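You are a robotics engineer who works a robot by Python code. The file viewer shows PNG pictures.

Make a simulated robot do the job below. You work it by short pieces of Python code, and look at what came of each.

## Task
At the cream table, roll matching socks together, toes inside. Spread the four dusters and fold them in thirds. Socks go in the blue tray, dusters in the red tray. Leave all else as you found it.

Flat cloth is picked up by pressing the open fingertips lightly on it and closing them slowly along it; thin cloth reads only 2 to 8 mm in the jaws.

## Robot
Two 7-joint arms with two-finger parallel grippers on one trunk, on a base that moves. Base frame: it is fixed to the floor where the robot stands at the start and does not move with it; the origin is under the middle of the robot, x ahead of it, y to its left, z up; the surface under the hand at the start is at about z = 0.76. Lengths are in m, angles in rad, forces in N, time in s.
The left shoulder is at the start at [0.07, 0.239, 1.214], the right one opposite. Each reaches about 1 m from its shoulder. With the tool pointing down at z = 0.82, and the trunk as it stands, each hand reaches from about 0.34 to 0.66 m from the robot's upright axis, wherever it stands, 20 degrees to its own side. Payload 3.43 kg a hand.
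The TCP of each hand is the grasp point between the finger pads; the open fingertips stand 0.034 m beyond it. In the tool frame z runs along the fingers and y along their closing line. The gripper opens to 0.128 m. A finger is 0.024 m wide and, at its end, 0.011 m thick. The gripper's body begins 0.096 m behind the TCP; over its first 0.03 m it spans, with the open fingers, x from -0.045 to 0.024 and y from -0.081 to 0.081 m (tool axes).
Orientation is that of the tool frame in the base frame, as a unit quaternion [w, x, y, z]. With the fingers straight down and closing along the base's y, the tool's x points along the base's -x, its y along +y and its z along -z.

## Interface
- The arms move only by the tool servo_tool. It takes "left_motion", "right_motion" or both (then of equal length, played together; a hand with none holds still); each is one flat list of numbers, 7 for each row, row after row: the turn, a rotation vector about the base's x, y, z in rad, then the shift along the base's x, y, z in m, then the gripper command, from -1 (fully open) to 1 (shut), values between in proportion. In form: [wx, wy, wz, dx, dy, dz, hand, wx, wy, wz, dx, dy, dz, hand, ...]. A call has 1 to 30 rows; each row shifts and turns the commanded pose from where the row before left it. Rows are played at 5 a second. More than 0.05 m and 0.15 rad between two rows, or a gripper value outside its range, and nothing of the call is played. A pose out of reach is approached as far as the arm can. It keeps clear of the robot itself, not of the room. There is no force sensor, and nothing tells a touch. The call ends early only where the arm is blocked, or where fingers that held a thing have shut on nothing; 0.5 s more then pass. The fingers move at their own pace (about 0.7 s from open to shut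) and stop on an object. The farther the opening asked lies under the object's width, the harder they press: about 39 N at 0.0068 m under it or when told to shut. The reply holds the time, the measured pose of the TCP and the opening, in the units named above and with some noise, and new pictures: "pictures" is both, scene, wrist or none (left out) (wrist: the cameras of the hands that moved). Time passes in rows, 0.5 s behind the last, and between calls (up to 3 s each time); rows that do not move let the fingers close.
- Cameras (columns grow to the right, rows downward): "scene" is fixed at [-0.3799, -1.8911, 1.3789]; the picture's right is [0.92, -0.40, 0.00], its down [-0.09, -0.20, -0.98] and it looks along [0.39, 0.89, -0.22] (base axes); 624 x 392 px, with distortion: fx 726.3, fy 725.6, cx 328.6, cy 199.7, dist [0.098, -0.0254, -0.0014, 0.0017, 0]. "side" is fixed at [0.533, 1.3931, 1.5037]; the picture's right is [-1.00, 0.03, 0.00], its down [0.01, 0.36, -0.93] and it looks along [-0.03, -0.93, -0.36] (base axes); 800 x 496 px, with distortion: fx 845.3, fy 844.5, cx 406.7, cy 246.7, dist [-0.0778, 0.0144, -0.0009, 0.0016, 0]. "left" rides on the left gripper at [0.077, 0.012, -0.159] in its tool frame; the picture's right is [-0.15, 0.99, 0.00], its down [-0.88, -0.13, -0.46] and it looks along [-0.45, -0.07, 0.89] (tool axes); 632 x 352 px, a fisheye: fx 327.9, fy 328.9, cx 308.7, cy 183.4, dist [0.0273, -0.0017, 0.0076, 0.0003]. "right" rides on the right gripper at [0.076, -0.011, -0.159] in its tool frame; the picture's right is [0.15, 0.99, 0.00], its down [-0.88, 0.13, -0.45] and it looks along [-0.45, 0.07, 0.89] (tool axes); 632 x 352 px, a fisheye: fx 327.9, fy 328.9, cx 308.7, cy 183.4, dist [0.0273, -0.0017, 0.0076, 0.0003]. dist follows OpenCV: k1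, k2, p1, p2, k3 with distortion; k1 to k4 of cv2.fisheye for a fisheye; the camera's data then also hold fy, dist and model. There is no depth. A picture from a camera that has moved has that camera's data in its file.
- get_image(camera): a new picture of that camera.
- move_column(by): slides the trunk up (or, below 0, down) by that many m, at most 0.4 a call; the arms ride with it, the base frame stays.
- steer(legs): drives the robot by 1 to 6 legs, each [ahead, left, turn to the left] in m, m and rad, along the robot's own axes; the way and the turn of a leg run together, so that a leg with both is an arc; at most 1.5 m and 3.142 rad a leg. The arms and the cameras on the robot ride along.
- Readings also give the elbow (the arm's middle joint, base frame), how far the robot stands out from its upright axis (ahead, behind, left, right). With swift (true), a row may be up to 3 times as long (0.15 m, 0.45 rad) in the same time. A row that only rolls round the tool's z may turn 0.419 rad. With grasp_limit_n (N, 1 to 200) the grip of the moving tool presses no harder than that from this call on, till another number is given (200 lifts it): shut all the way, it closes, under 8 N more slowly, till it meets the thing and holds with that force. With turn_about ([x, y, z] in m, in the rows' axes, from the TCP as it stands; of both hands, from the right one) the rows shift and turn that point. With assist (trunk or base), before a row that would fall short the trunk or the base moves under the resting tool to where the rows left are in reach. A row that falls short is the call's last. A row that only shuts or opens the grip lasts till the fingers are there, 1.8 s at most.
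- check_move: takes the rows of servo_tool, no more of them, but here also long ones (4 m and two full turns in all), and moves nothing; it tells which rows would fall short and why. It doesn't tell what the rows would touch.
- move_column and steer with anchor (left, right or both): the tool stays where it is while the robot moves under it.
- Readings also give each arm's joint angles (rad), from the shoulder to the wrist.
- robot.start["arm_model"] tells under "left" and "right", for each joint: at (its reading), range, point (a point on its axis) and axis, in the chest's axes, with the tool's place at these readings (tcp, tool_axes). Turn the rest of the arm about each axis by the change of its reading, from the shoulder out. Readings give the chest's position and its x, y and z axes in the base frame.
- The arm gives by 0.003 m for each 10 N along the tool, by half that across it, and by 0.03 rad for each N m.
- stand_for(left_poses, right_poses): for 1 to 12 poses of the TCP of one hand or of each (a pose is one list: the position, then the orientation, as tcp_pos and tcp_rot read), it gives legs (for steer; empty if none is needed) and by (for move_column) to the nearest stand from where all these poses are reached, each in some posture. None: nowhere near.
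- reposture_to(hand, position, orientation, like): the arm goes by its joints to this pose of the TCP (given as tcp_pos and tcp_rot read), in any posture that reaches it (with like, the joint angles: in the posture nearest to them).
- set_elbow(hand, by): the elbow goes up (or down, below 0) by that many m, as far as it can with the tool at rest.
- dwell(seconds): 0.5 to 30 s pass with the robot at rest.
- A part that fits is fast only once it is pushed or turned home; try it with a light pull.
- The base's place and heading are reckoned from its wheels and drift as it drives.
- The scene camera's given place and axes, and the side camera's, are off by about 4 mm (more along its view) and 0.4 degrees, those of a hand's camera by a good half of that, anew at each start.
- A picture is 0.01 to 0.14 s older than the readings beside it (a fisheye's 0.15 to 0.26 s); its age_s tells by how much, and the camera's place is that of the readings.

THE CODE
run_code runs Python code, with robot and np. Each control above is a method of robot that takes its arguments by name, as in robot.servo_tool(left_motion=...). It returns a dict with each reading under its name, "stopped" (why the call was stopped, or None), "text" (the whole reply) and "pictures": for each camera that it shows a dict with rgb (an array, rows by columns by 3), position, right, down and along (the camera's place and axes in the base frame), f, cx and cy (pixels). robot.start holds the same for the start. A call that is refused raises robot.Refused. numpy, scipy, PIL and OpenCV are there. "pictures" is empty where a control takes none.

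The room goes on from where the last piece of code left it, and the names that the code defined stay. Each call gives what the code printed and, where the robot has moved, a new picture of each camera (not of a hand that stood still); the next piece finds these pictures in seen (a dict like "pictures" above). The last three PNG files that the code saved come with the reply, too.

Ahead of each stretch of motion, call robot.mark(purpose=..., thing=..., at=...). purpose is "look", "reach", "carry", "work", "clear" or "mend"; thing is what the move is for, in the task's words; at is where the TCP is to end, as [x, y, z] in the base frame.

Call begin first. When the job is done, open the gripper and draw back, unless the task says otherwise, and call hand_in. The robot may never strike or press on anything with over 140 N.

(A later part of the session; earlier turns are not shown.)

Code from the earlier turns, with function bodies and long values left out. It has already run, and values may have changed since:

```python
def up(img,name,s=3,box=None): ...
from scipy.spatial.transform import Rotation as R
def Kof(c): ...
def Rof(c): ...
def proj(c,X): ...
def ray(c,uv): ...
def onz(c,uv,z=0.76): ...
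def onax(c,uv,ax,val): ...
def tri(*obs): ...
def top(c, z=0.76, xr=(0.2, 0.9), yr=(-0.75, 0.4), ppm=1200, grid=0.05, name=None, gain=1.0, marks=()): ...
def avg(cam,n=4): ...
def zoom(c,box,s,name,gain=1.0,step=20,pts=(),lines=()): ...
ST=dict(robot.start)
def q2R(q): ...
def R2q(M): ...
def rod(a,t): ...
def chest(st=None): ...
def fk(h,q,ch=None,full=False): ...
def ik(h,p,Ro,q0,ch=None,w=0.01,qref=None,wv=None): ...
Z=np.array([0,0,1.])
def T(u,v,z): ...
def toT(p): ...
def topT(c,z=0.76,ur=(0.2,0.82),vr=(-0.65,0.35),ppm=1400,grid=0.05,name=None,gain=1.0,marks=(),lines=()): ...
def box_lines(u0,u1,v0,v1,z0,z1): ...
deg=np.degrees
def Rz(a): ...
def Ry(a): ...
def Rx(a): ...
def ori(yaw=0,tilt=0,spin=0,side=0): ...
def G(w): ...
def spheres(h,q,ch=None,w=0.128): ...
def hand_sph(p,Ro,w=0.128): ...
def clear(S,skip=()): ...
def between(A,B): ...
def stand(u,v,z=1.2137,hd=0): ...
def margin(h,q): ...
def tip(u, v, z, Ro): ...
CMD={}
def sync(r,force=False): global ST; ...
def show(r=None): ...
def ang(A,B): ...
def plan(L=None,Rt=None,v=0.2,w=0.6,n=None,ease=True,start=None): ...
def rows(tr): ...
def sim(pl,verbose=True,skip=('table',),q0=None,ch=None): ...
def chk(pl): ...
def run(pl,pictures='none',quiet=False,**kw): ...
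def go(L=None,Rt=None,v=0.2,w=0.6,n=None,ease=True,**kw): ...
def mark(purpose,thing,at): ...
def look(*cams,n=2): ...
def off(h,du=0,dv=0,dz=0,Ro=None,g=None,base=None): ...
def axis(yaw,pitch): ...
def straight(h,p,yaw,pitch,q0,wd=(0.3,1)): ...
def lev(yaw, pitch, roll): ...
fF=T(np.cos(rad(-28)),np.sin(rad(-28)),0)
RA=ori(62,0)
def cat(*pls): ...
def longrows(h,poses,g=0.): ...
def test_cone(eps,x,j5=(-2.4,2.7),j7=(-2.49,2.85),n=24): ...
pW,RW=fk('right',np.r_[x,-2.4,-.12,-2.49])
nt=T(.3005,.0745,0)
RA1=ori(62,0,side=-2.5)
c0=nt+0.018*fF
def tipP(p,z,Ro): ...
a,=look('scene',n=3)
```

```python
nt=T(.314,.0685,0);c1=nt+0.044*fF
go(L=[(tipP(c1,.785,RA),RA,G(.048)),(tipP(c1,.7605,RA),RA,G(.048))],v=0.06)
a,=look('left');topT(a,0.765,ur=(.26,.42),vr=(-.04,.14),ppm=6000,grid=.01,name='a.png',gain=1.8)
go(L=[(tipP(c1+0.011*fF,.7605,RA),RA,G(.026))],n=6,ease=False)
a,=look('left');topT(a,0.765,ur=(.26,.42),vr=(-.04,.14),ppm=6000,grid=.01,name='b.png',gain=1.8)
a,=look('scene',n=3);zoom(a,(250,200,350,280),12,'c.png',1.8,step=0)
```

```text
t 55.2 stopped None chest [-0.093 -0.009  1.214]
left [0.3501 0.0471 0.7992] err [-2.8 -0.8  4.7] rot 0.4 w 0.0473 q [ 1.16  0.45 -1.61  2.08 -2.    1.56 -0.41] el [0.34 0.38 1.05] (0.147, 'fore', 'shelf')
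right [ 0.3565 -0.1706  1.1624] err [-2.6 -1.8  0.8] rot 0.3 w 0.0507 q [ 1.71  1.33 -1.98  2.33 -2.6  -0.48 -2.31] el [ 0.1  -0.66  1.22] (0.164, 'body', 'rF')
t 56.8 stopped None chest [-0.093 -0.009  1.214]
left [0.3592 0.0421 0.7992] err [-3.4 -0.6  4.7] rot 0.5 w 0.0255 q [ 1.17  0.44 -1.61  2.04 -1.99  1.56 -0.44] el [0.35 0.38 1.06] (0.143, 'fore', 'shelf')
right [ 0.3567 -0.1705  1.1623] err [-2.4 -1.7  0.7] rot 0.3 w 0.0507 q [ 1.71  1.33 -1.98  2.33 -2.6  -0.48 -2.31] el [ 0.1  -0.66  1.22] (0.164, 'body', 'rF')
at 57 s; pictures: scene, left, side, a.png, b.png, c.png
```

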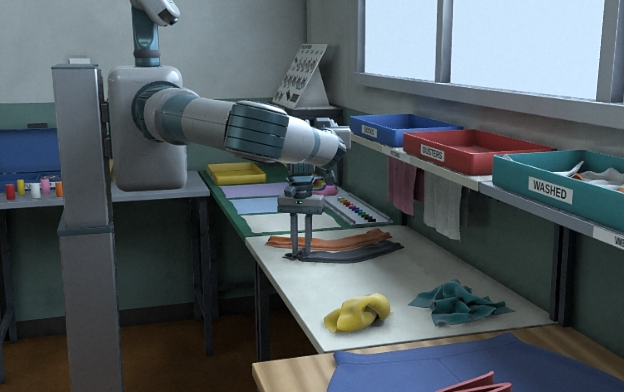

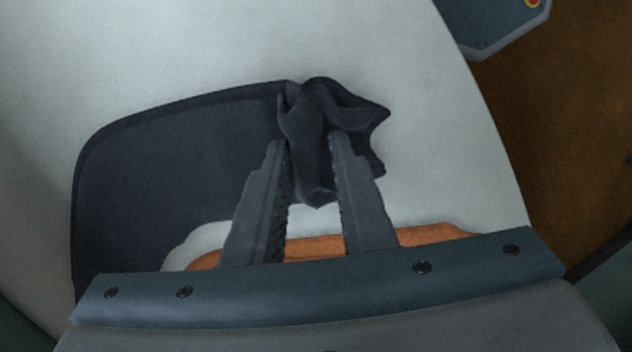

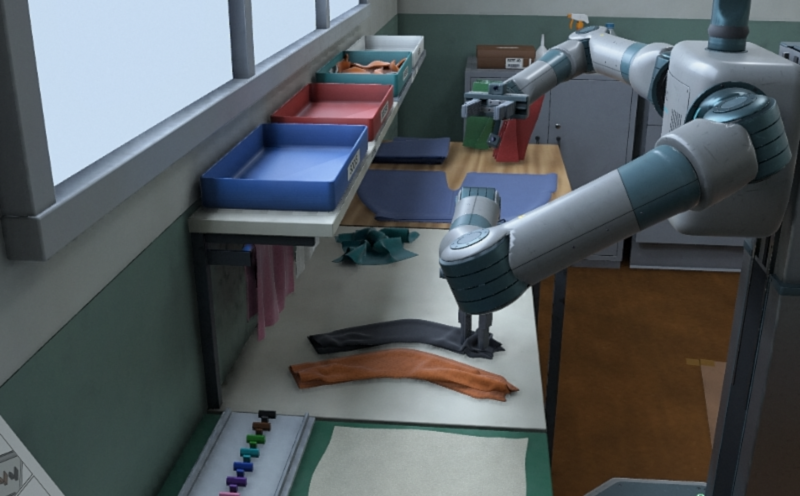

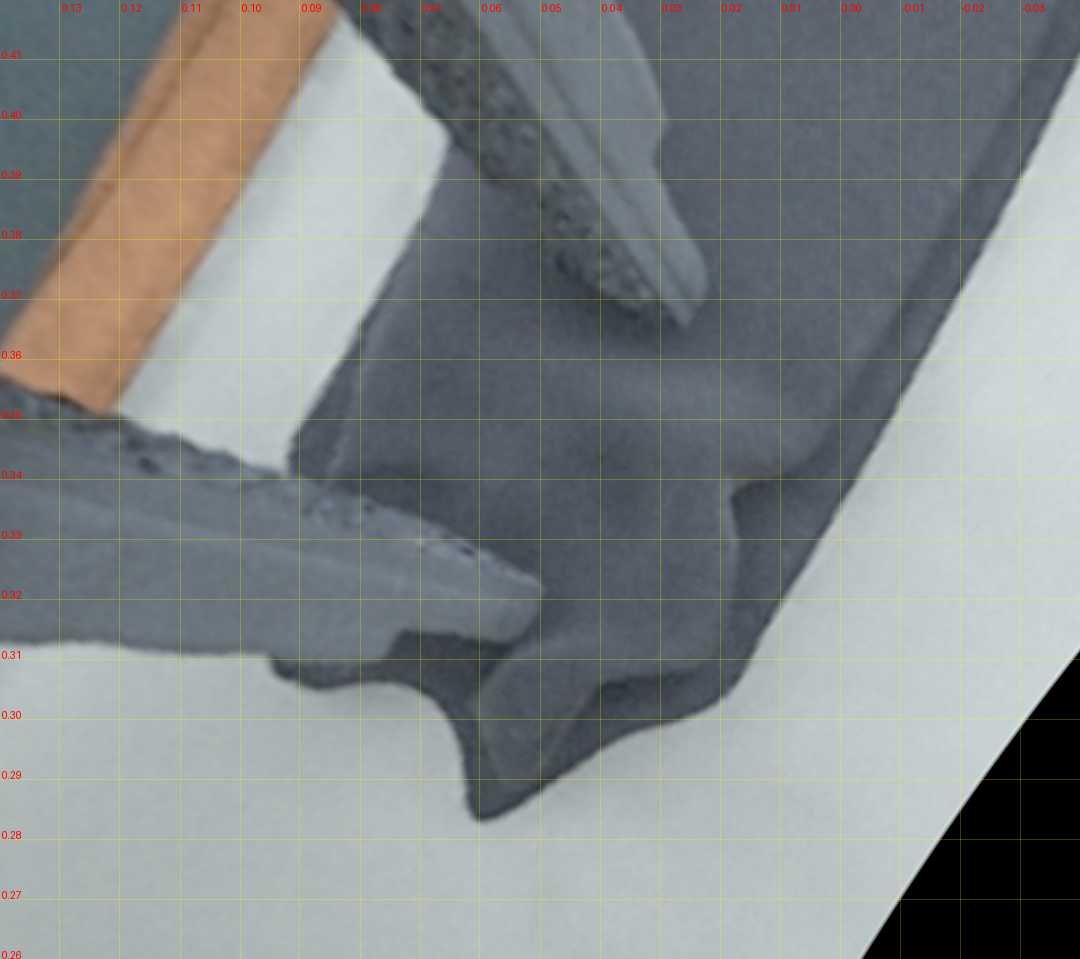

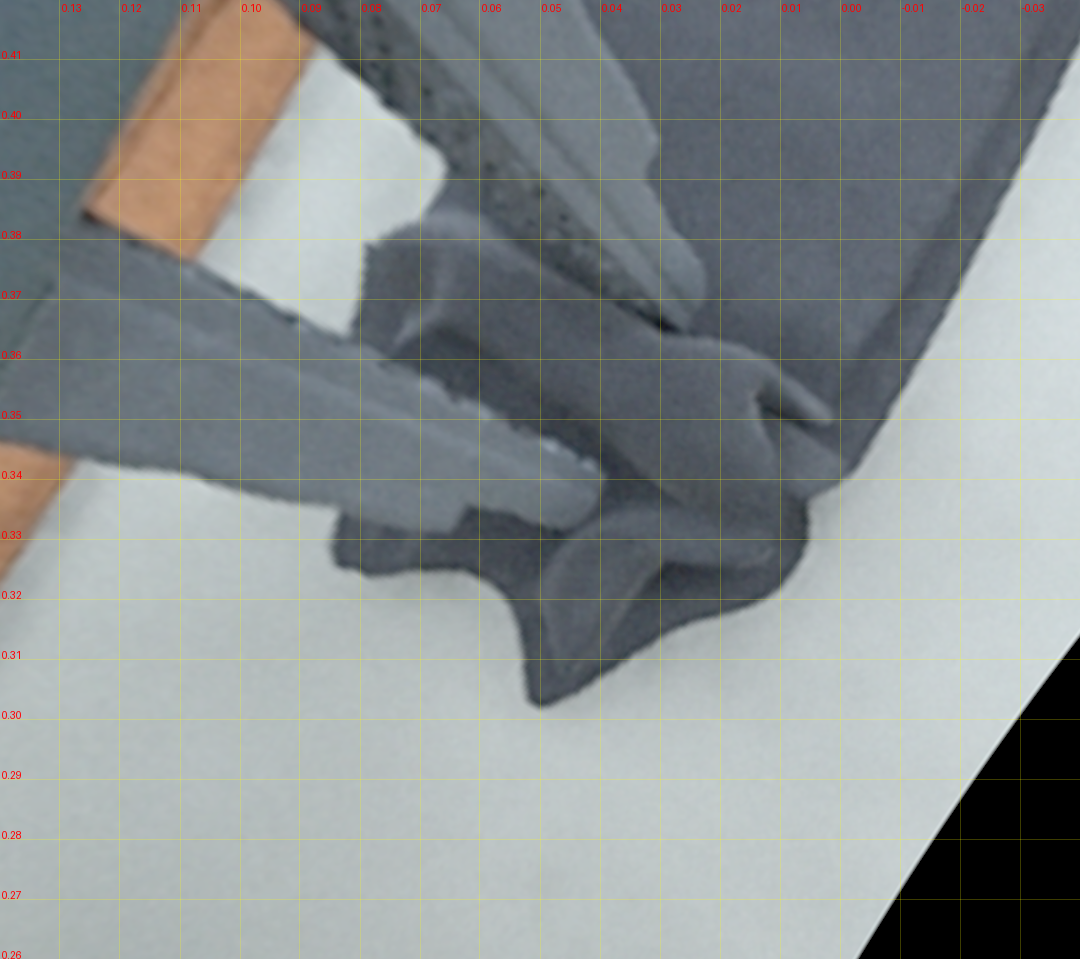

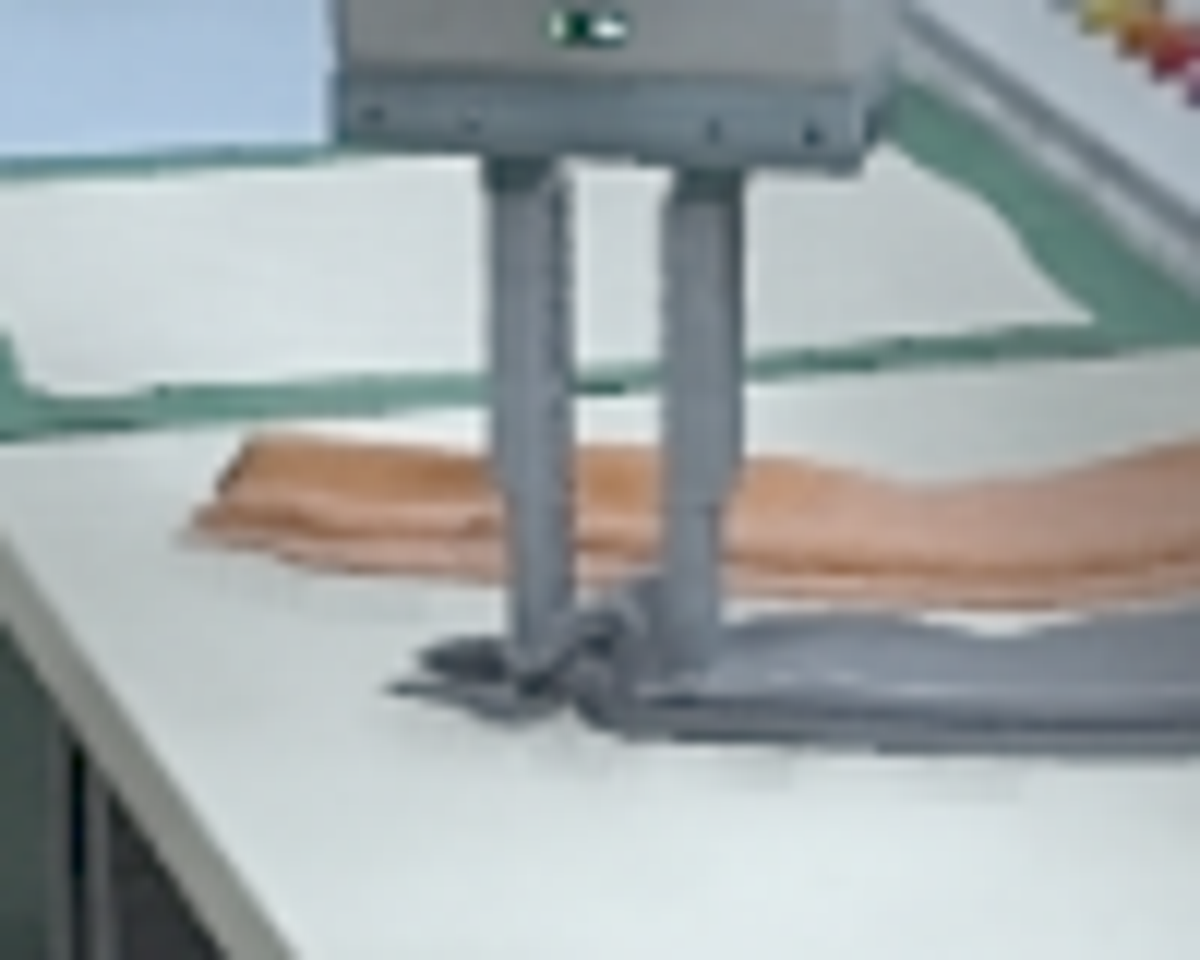

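```python
def calib_chest():
    # offset between my model and the told pose, per arm
    return {h:np.array(ST[h+'_tcp_pos'])-fk(h,np.array(ST[h+'_joint angles']))[0] for h in ('left','right')}
print(calib_chest())
xw,a,yw,pt_=straight('right',T(.41,-.115,1.16),70,0,np.array([1.3,1.,-1.6,2.1]),wd=(0.02,1));print(xw,a,yw)
_,b=fk('right',np.r_[xw,0,0,0]);hy=np.cross(Z,b[:,2]);hy/=np.linalg.norm(hy)
a0=np.arctan2(np.cross(b[:,1],hy)@b[:,2],b[:,1]@hy);print([round(a0+k*np.pi,2) for k in range(-2,3)])
def jpath(h,qs,g):
    ps=[fk(h,q) for q in qs];pp=np.array([p[0] for p in ps]);rr=np.array([p[1] for p in ps])
    # blend out the model's offset from the commanded pose
    n=len(qs);wv=np.clip(1-np.arange(n)/min(5,n-1),0,1)
    dp=CMD[h][0]-pp[0];dr=R.from_matrix(CMD[h][1]@rr[0].T).as_rotvec()
    pp=pp+wv[:,None]*dp;rr=np.array([R.from_rotvec(dr*w_).as_matrix()@r_ for w_,r_ in zip(wv,rr)])
    return (pp,rr,np.linspace(CMD[h][2],g,n))
def easing(N,k=2):
    sp=np.ones(N)
    for i in range(k): sp[i]=sp[-1-i]=(i+1)/(k+1)
    return np.r_[0,np.cumsum(sp)]/sp.sum()
q0=np.array(ST['right_joint angles']);EPS=-.13
qG=np.r_[xw,2.4,EPS,4.53-2.4]
N=27;ts=easing(N)
qs=[]
for t in ts:
    b_=min(1,t/0.25);b_=b_*b_*(3-2*b_)
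    q=q0+(qG-q0)*t;q[:4]=q0[:4]+(qG-q0)[:4]*b_;q[5]=q0[5]+(EPS-q0[5])*b_;qs.append(q)
trR=jpath('right',qs,G(.06))
plA=plan(L=[(tipP(c1+0.021*fF,.7605,RA),RA,1.0)],n=6,ease=False)
def hold(tr,n): return tuple(np.concatenate([x,np.repeat(x[-1:],n-len(x),0)]) for x in tr)
st={'left':[t[-1] for t in hold(plA['left'],10)]}
plA2=plan(L=[(tipP(c1+0.03*fF,.81,RA),RA,1.0)],n=6,start=st)
trL=hold(cat({'left':hold(plA['left'],10)},plA2)['left'],N+1)
pl={'left':trL,'right':trR}
print(np.linalg.norm(rows(trR)[:,:3],axis=1).max(),np.linalg.norm(rows(trR)[:,3:6],axis=1).max())
sim(pl);chk(pl)
```

```text
{'left': array([ 2.80401238e-03, -8.11964912e-05, -2.30268054e-03]), 'right': array([ 0.00459006, -0.00133217, -0.00242472])}
[ 1.30004545  1.16415072 -1.42985892  2.35601803] [ 0.40999982 -0.11499963  1.16000005] 67.33584936053687
[np.float64(-4.86), np.float64(-1.72), np.float64(1.42), np.float64(4.56), np.float64(7.7)]
0.3787236277436812 0.02095615071436901
  ik short right 27 0.008 0.041 [ 1.61  1.15 -1.8   2.4   1.57  0.07  2.97]
rows 27 worst {'left': (0.123, 'wrist', 'shelf', 14), 'right': (0.106, 'finger', 'shelf', 18)} between (0.065, 'wrist', 'finger', 27) {'left': array([ 1.24,  0.42, -1.55,  2.02, -1.9 ,  1.59, -0.46]), 'right': array([ 1.61,  1.15, -1.8 ,  2.4 ,  1.57,  0.07,  2.97])}
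right hand would fall short: row 27 (row 27: joint 3, 7 at its end (1 is at the shoulder); short by 0.002 m and 0.122 rad; another posture of the arm reaches the last pose; with assist the robot looks for a place from which the rows are in reach)
at 57 s; pictures: scene, side
```

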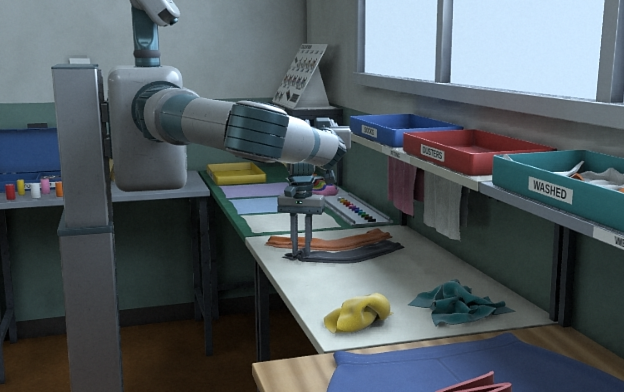

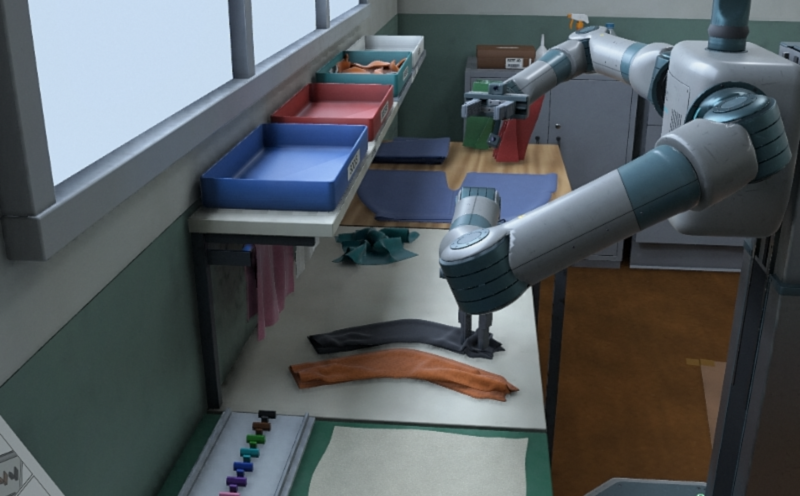

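```python
def simq(h,tr,q0):
    q=np.array(q0);out=[q]
    for i in range(1,len(tr[0])):
        q,e1,e2=ik(h,tr[0][i],tr[1][i],q);out.append(q)
    return np.array(out)
for EPS in (-.13,-.2,-.3):
    qG=np.r_[xw,2.4,EPS,4.56-2.4];qs=[]
    for t in ts:
        b_=min(1,t/0.25);b_=b_*b_*(3-2*b_)
        q=q0+(qG-q0)*t;q[:4]=q0[:4]+(qG-q0)[:4]*b_;q[5]=q0[5]+(EPS-q0[5])*b_;qs.append(q)
    trR=jpath('right',qs,G(.06));Q=simq('right',trR,q0)
    print(EPS);print(Q[::3].round(2));chk({'right':trR})
qG=np.r_[xw,2.4,-.13,4.56-2.4]
SL=spheres('left',np.array(ST['left_joint angles']),None,.02)
for t in np.linspace(0,1,9):
    q=q0+(qG-q0)*t;S=spheres('right',q,None,.05);print(toT(fk('right',q)[0]).round(3),clear(S),between(S,SL))
```

```text
-0.13
[[ 1.71  1.33 -1.98  2.33 -2.6  -0.48 -2.31]
 [ 1.69  1.27 -1.94  2.33 -2.16 -0.42 -1.99]
 [ 1.69  1.16 -1.9   2.35 -1.56 -0.33 -1.42]
 [ 1.61  1.16 -1.81  2.36 -1.29 -0.27 -0.56]
 [ 1.49  1.17 -1.66  2.36 -0.85 -0.19  0.14]
 [ 1.44  1.17 -1.6   2.36 -0.3  -0.13  0.72]
 [ 1.44  1.17 -1.6   2.36  0.27 -0.09  1.28]
 [ 1.52  1.16 -1.69  2.36  0.86 -0.03  1.83]
 [ 1.82  1.12 -2.06  2.36  1.23  0.16  2.61]
 [ 1.22  1.16 -1.34  2.36  2.22 -0.16  2.34]]
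right hand would fall short: row 27 (row 27: joint 3, 7 at its end (1 is at the shoulder); short by 0.003 m and 0.14 rad; another posture of the arm reaches the last pose; with assist the robot looks for a place from which the rows are in reach)
-0.2
[[ 1.71  1.33 -1.98  2.33 -2.6  -0.48 -2.31]
 [ 1.69  1.27 -1.94  2.33 -2.16 -0.44 -1.99]
 [ 1.68  1.17 -1.89  2.35 -1.57 -0.39 -1.42]
 [ 1.62  1.16 -1.81  2.36 -1.22 -0.34 -0.62]
 [ 1.52  1.16 -1.7   2.36 -0.77 -0.26  0.06]
 [ 1.48  1.17 -1.65  2.36 -0.22 -0.2   0.63]
 [ 1.49  1.17 -1.66  2.36  0.37 -0.15  1.18]
 [ 1.61  1.16 -1.81  2.36  0.99 -0.06  1.71]
 [ 2.02  1.06 -2.32  2.36  1.22  0.24  2.63]
 [ 1.26  1.16 -1.38  2.36  2.32 -0.22  2.24]]
right hand would fall short: row 26, 27 (row 26: joint 3, 7 at its end (1 is at the shoulder); short by 0.003 m and 0.122 rad; another posture of the arm reaches the last pose; with assist the robot looks for a place from which the rows are in reach)
-0.3
[[ 1.71  1.33 -1.98  2.33 -2.6  -0.48 -2.31]
 [ 1.69  1.27 -1.94  2.33 -2.16 -0.46 -1.99]
 [ 1.67  1.17 -1.88  2.35 -1.57 -0.47 -1.42]
 [ 1.62  1.16 -1.82  2.36 -1.16 -0.44 -0.67]
 [ 1.55  1.16 -1.73  2.36 -0.68 -0.36 -0.02]
 [ 1.52  1.17 -1.69  2.36 -0.12 -0.3   0.55]
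 [ 1.54  1.16 -1.71  2.36  0.48 -0.23  1.08]
 [ 1.68  1.15 -1.89  2.36  1.19 -0.12  1.51]
 [ 1.48  1.17 -1.65  2.36  2.18 -0.22  1.63]
 [ 1.44  1.17 -1.59  2.36  2.59 -0.26  1.97]]
every row is in reach
[ 0.352 -0.17   1.165] (0.164, 'body', 'rF') (0.167, 'finger', 'wrist')
[ 0.404 -0.182  1.197] (0.145, 'finger', 'rL') (0.188, 'finger', 'wrist')
[ 0.452 -0.198  1.192] (0.118, 'finger', 'rF') (0.191, 'finger', 'wrist')
[ 0.479 -0.205  1.16 ] (0.063, 'finger', 'rF') (0.201, 'finger', 'wrist')
[ 0.478 -0.197  1.121] (0.081, 'finger', 'shelf') (0.197, 'finger', 'wrist')
[ 0.456 -0.175  1.095] (0.078, 'finger', 'shelf') (0.14, 'finger', 'wrist')
[ 0.424 -0.147  1.093] (0.114, 'finger', 'shelf') (0.118, 'finger', 'wrist')
[ 0.398 -0.122  1.113] (0.151, 'body', 'rF') (0.097, 'finger', 'wrist')
[ 0.386 -0.107  1.143] (0.139, 'body', 'shelf') (0.098, 'finger', 'wrist')
at 57 s; pictures: scene, side
```

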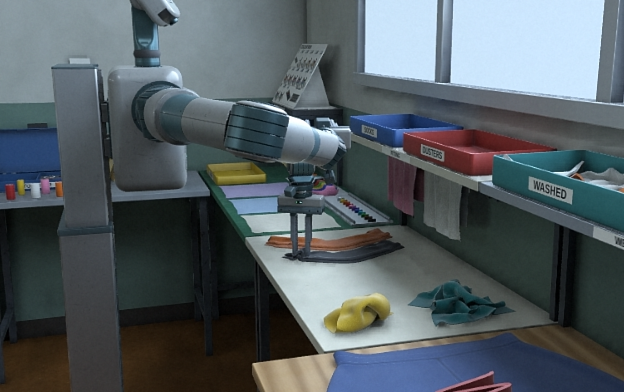

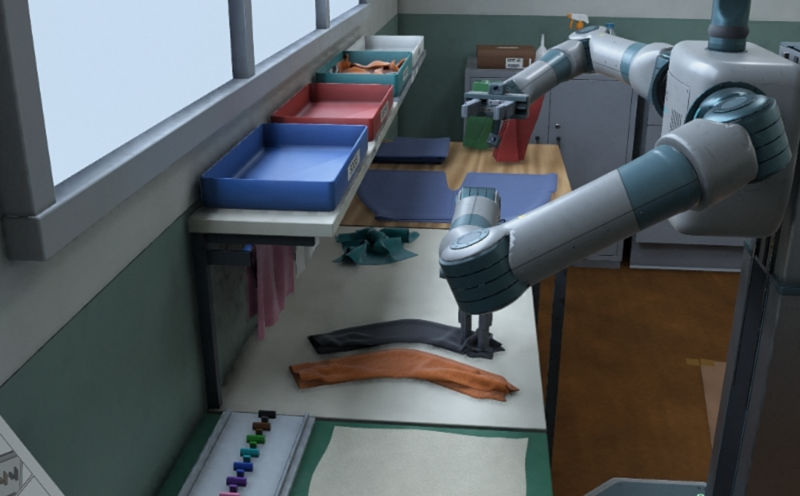

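```python
mark('reach','toes of the dark socks',tipP(c1+0.021*fF,.7605,RA))
go(L=[(tipP(c1+0.020*fF,.7605,RA),RA,1.0)],n=6,ease=False)
def repost(h,q,p=None,Ro=None):
    a,b=fk(h,q)
    a=a+calib_chest()[h] if p is None else p; b=b if Ro is None else Ro
    r=robot.reposture_to(hand=h,position=[float(x) for x in a],orientation=R2q(b),like=[float(x) for x in q])
    CMD[h]=[a,b,CMD[h][2]];sync(r);print(r['text'][:200] if r['stopped'] else '');show();return r
qG=np.r_[xw,2.4,-.13,4.56-2.4]
mark('reach','toes of the dark socks',fk('right',qG)[0])
r=repost('right',qG)
```

```text
t 58.2 stopped None chest [-0.093 -0.009  1.214]
left [0.3667 0.0375 0.7993] err [-3.8 -1.   4.8] rot 0.3 w 0.006 q [ 1.17  0.43 -1.6   2.02 -1.98  1.55 -0.45] el [0.35 0.38 1.06] (0.139, 'fore', 'shelf')
right [ 0.3568 -0.1706  1.1623] err [-2.3 -1.8  0.7] rot 0.2 w 0.0507 q [ 1.71  1.33 -1.98  2.33 -2.6  -0.48 -2.31] el [ 0.1  -0.66  1.22] (0.164, 'body', 'rF')

t 67.5 stopped None chest [-0.093 -0.008  1.214]
left [0.367  0.0373 0.7993] err [-3.5 -1.1  4.8] rot 0.2 w 0.0062 q [ 1.17  0.43 -1.6   2.02 -1.98  1.55 -0.45] el [0.35 0.38 1.06] (0.138, 'fore', 'shelf')
right [ 0.3908 -0.1074  1.1402] err [ 0.3 -0.3 -0.4] rot 0.2 w 0.0507 q [ 1.27  1.16 -1.4   2.35  2.34 -0.14  2.21] el [ 0.16 -0.63  1.16] (0.138, 'body', 'shelf')
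at 68 s; pictures: scene, right, left, side
```

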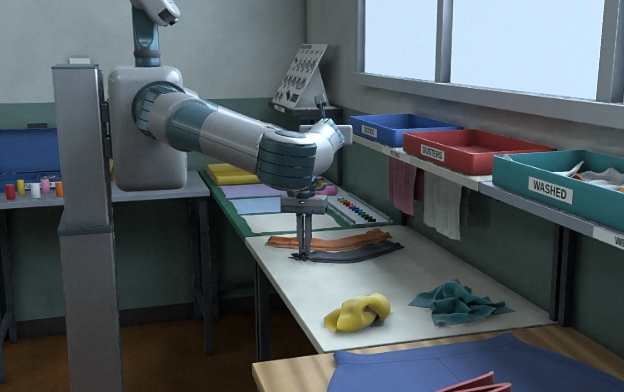

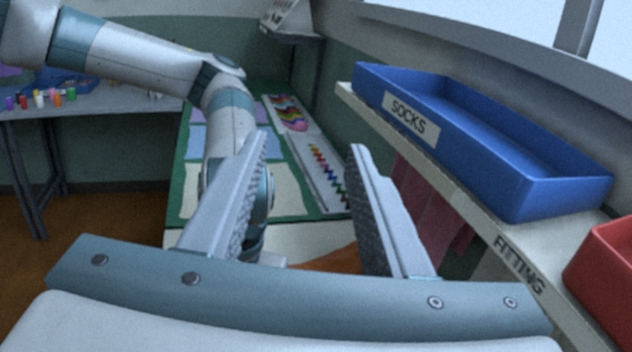

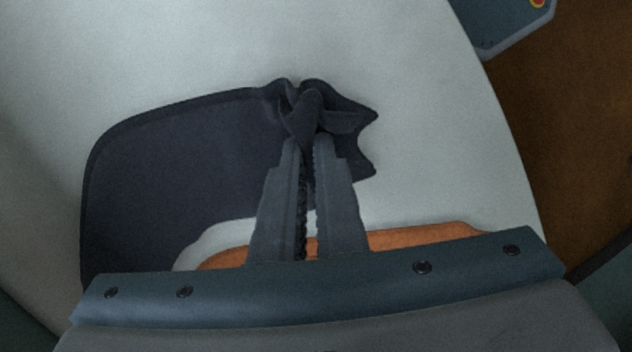

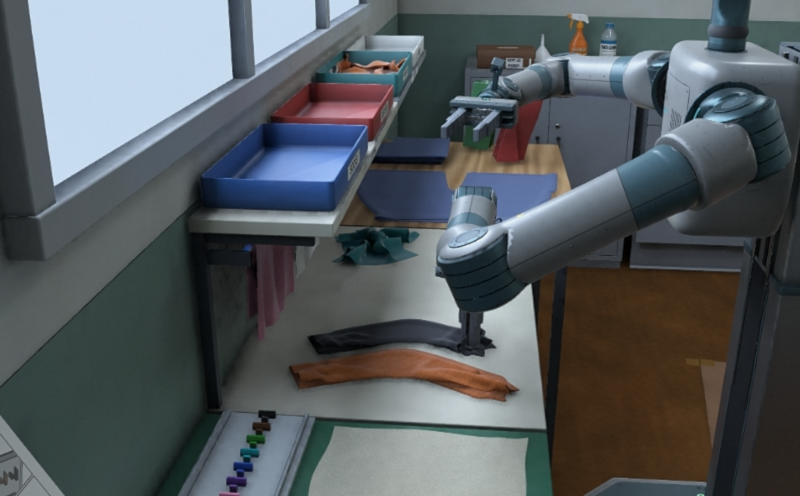

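```python
pB,RB=CMD['right'][0],CMD['right'][1];zb=RB[:,2];print(toT(RB.T).round(3))
yawB=deg(np.arctan2(toT(zb)[1],toT(zb)[0]));print(yawB)
RAh=ori(yawB,0)
front=pB+zb*0.10+T(0,0,.06)
for mid,yw in [((.385,.055),55),((.39,.065),62),((.38,.065),50)]:
    pl=plan(L=[(T(.378,.04,.86),ori(60,0),1.),(T(*mid,.96),ori(yw,0),1.),(T(mid[0]+.015,mid[1]-.005,1.08),ori(yw,0),1.),(T(.41,.03,1.16),ori(65,0),1.),(front,RAh,1.)],v=0.13)
    sim(pl)
```

```text
[[ 0.023  0.069  0.997]
 [ 0.959 -0.284 -0.002]
 [ 0.283  0.956 -0.072]]
73.52051930326162
rows 18 worst {'left': (0.094, 'body', 'bF', 10)} between (0.051, 'cam', 'finger', 8) {'left': array([ 1.8 ,  0.26, -1.27,  1.73, -1.28,  1.88, -0.3 ])}
rows 18 worst {'left': (0.086, 'body', 'bF', 10)} between (0.055, 'cam', 'finger', 8) {'left': array([ 1.79,  0.26, -1.26,  1.73, -1.29,  1.89, -0.29])}
rows 18 worst {'left': (0.101, 'body', 'bF', 10)} between (0.066, 'cam', 'finger', 8) {'left': array([ 1.81,  0.26, -1.29,  1.73, -1.28,  1.86, -0.3 ])}
at 68 s; pictures: none, as the robot has not moved
```

```python
mid,yw=(.385,.045),57
pl=plan(L=[(T(.378,.036,.86),ori(60,0),1.),(T(*mid,.96),ori(yw,0),1.),(T(mid[0]+.015,mid[1]-.008,1.08),ori(yw,0),1.),(T(.412,.015,1.16),ori(66,0),1.),(front,RAh,1.)],v=0.12)
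sim(pl)
mark('carry','dark socks',front)
run(pl)
a,=look('scene',n=3);zoom(a,(250,90,420,290),6,'a.png',1.8,step=0)
a,=look('right',n=2);zoom(a,(170,0,450,260),5,'b.png',1.6,step=0)
a,=look('side',n=2);zoom(a,(350,60,560,400),4,'c.png',1.6,step=0)
```

```text
rows 19 worst {'left': (0.093, 'body', 'bF', 11)} between (0.039, 'cam', 'finger', 9) {'left': array([ 1.79,  0.26, -1.26,  1.73, -1.29,  1.89, -0.29])}
t 71.9 stopped None chest [-0.092 -0.009  1.214]
left [ 0.416  -0.0123  1.1949] err [-2.8 -0.8  1.5] rot 0.2 w 0.006 q [ 1.93  0.29 -1.44  1.76 -1.18  1.73 -0.33] el [0.37 0.32 1.37] (0.15, 'finger', 'bF')
right [ 0.3913 -0.1071  1.14  ] err [ 0.7  0.  -0.6] rot 0.2 w 0.0507 q [ 1.28  1.16 -1.4   2.36  2.34 -0.14  2.22] el [ 0.16 -0.63  1.16] (0.137, 'body', 'shelf')
at 74 s; pictures: scene, left, side, a.png, b.png, c.png
```

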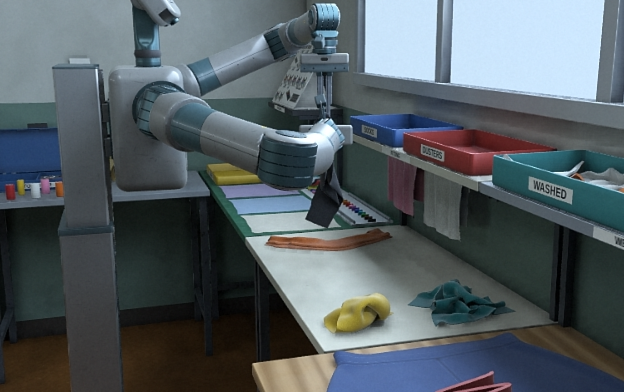

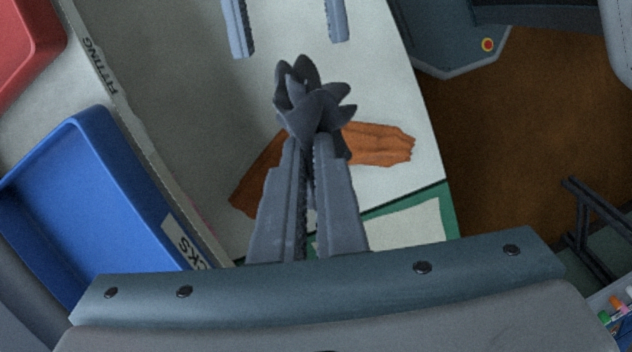

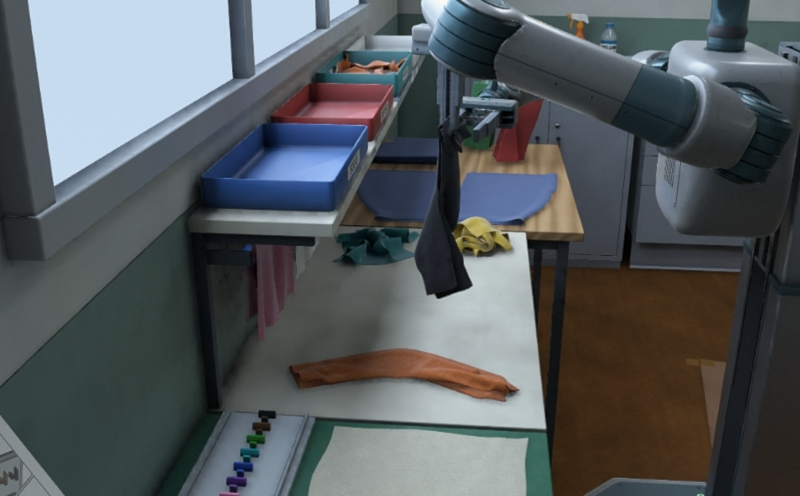

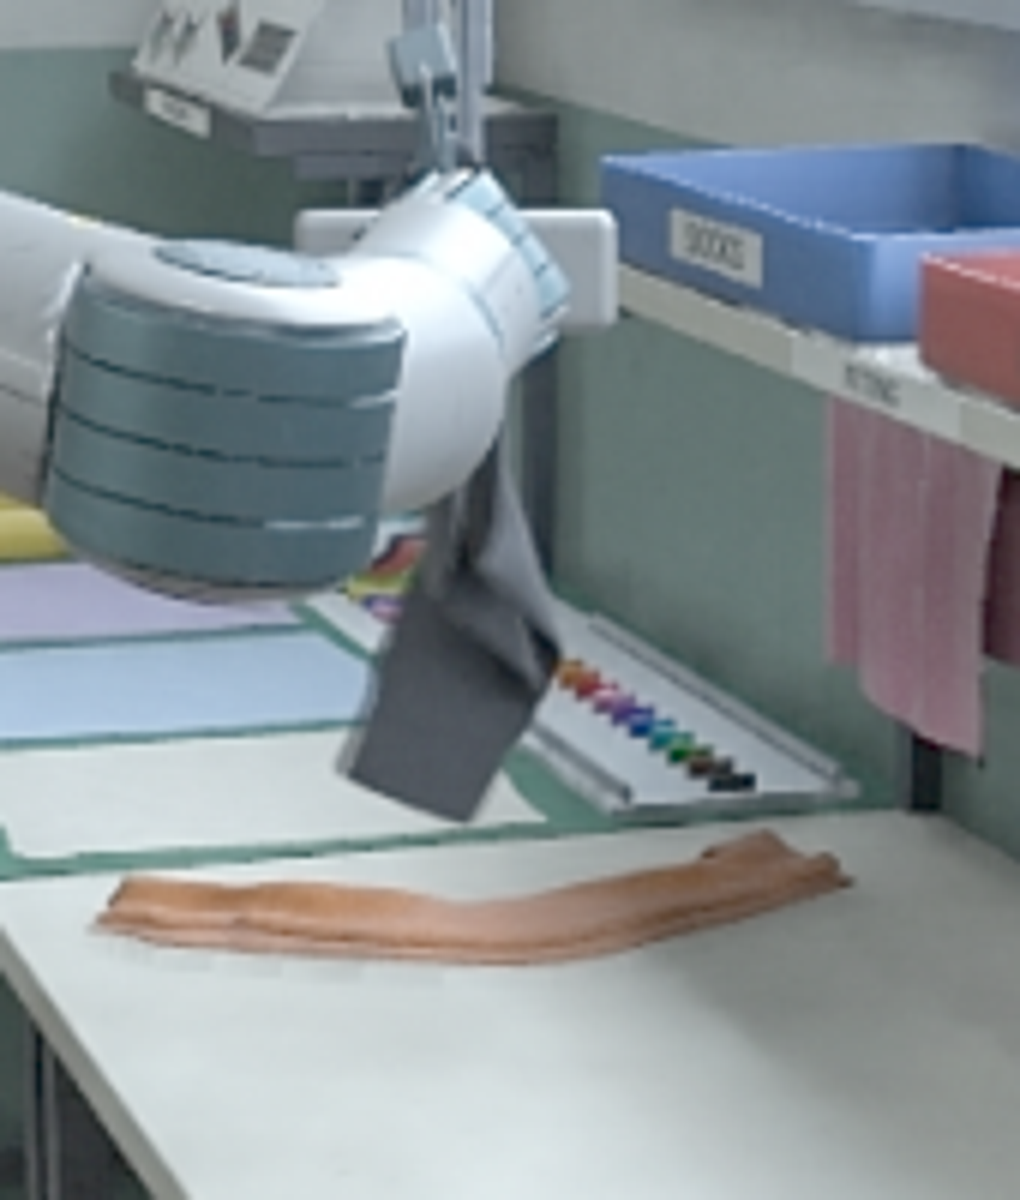

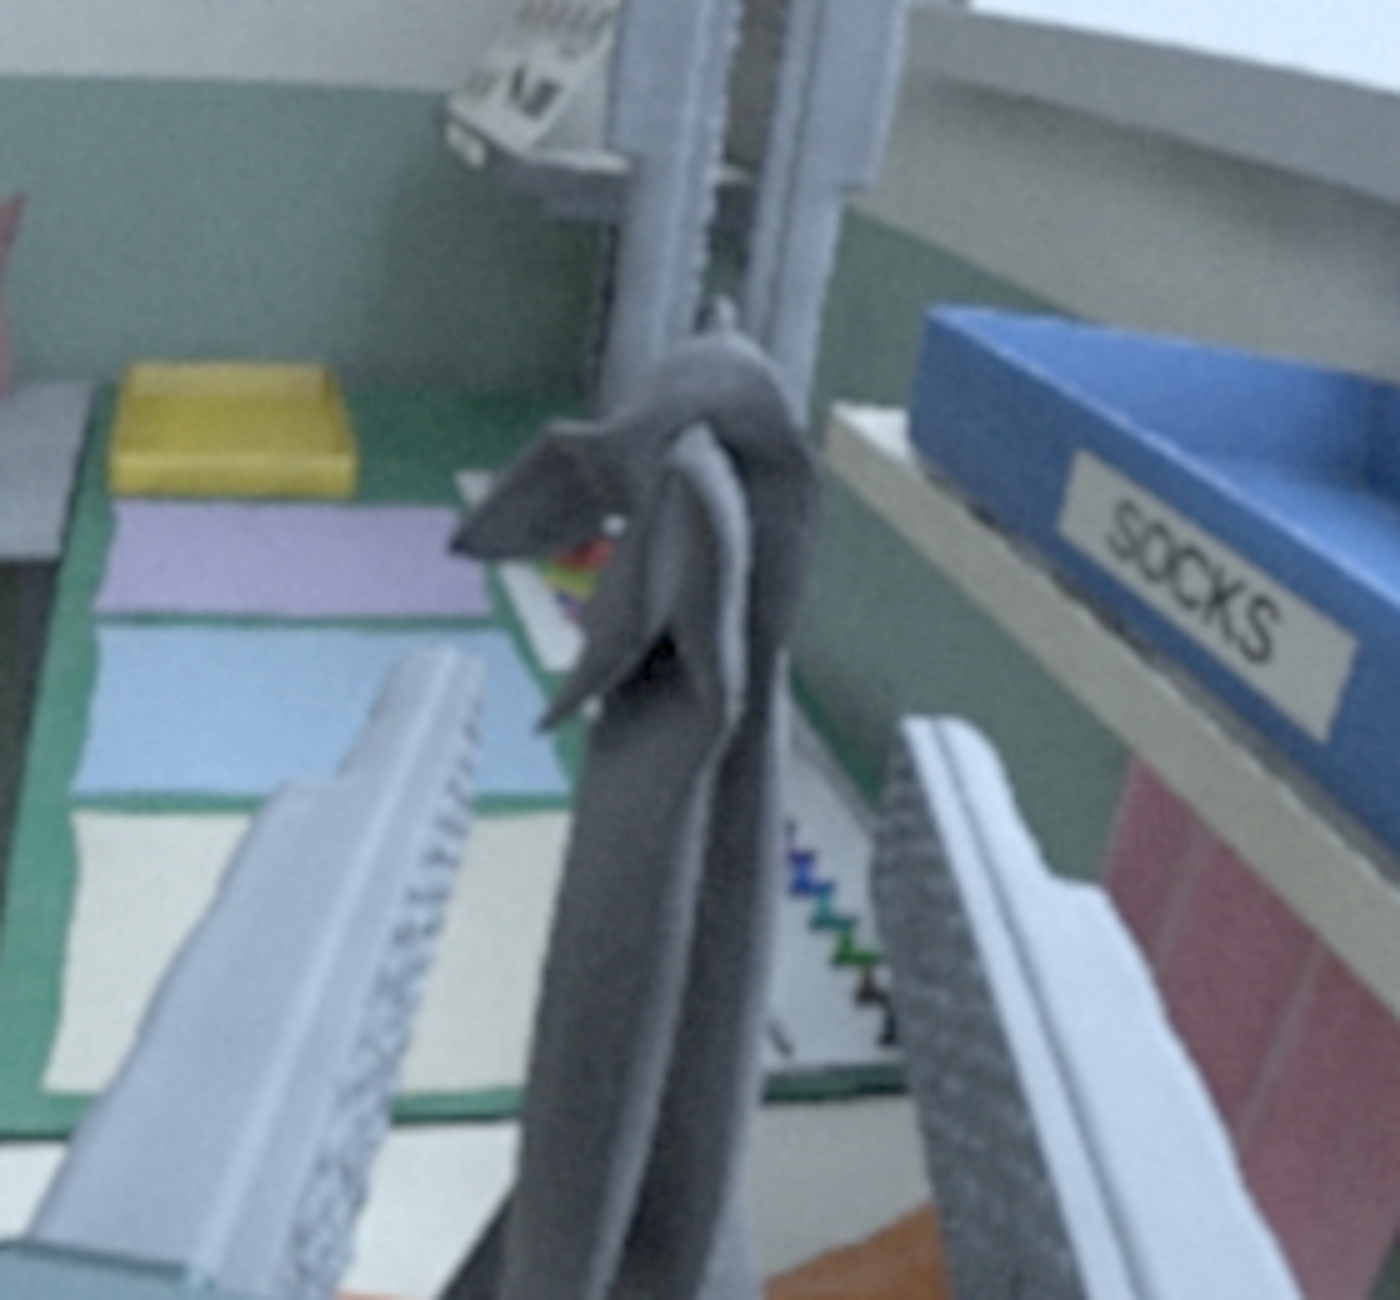

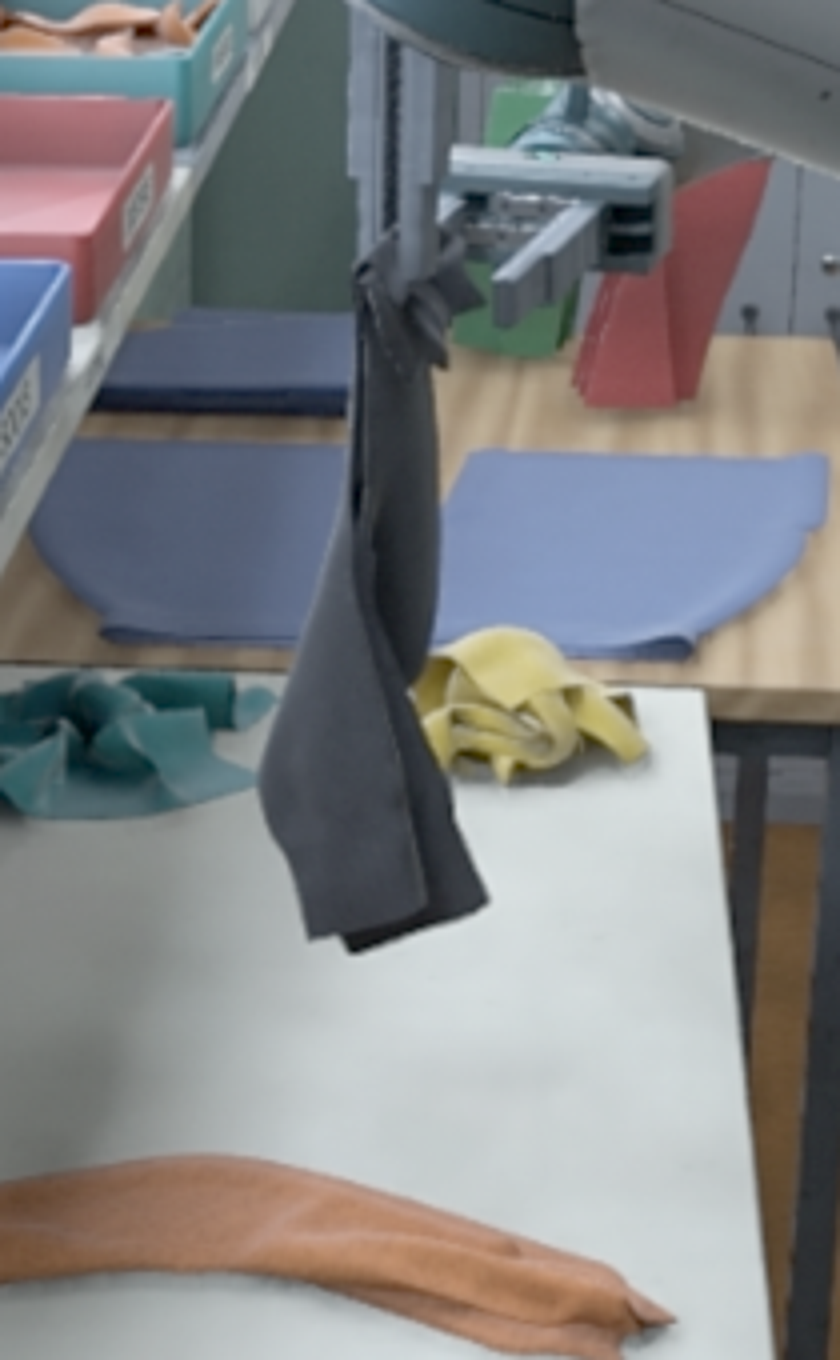

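```python
pBm=np.array(ST['right_tcp_pos']);eL=np.array(ST['left_tcp_pos'])-CMD['left'][0]
tgt=pBm+zb*0.016+RB[:,1]*0.001+T(0,0,.012+.0045+.034)-eL
pl=plan(L=[(tgt+zb*.05+RB[:,1]*.003+T(0,0,.004),RAh,1.),(tgt,RAh,1.)],Rt=[(pB,RB,G(.068)),(pB,RB,G(.068))],v=0.07)
sim(pl)
mark('carry','dark socks',tgt)
run(pl)
a,=look('right',n=2);zoom(a,(170,0,450,260),5,'b.png',1.6,step=0)
a,=look('left',n=2);zoom(a,(170,0,450,260),5,'a.png',1.6,step=0)
a,=look('side',n=2);zoom(a,(400,70,540,200),9,'c.png',1.6,step=0)
```

```text
rows 7 worst {'left': (0.144, 'finger', 'bF', 1), 'right': (0.133, 'body', 'shelf', 1)} between (0.036, 'finger', 'finger', 7) {'left': array([ 1.93,  0.11, -1.45,  1.65, -1.2 ,  1.69, -0.27]), 'right': array([ 1.26,  1.16, -1.39,  2.35,  2.34, -0.15,  2.21])}
t 76.0 stopped None chest [-0.092 -0.009  1.214]
left [ 0.397  -0.0921  1.1888] err [-2.6 -0.8  1. ] rot 0.3 w 0.006 q [ 1.94  0.11 -1.44  1.67 -1.2   1.7  -0.25] el [0.38 0.24 1.37] (0.166, 'finger', 'bR')
right [ 0.391  -0.1075  1.1407] err [ 0.5 -0.3  0.1] rot 0.2 w 0.0676 q [ 1.28  1.16 -1.4   2.36  2.34 -0.14  2.22] el [ 0.16 -0.63  1.16] (0.136, 'finger', 'bF')
at 77 s; pictures: scene, right, left, side, b.png, a.png, c.png
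```

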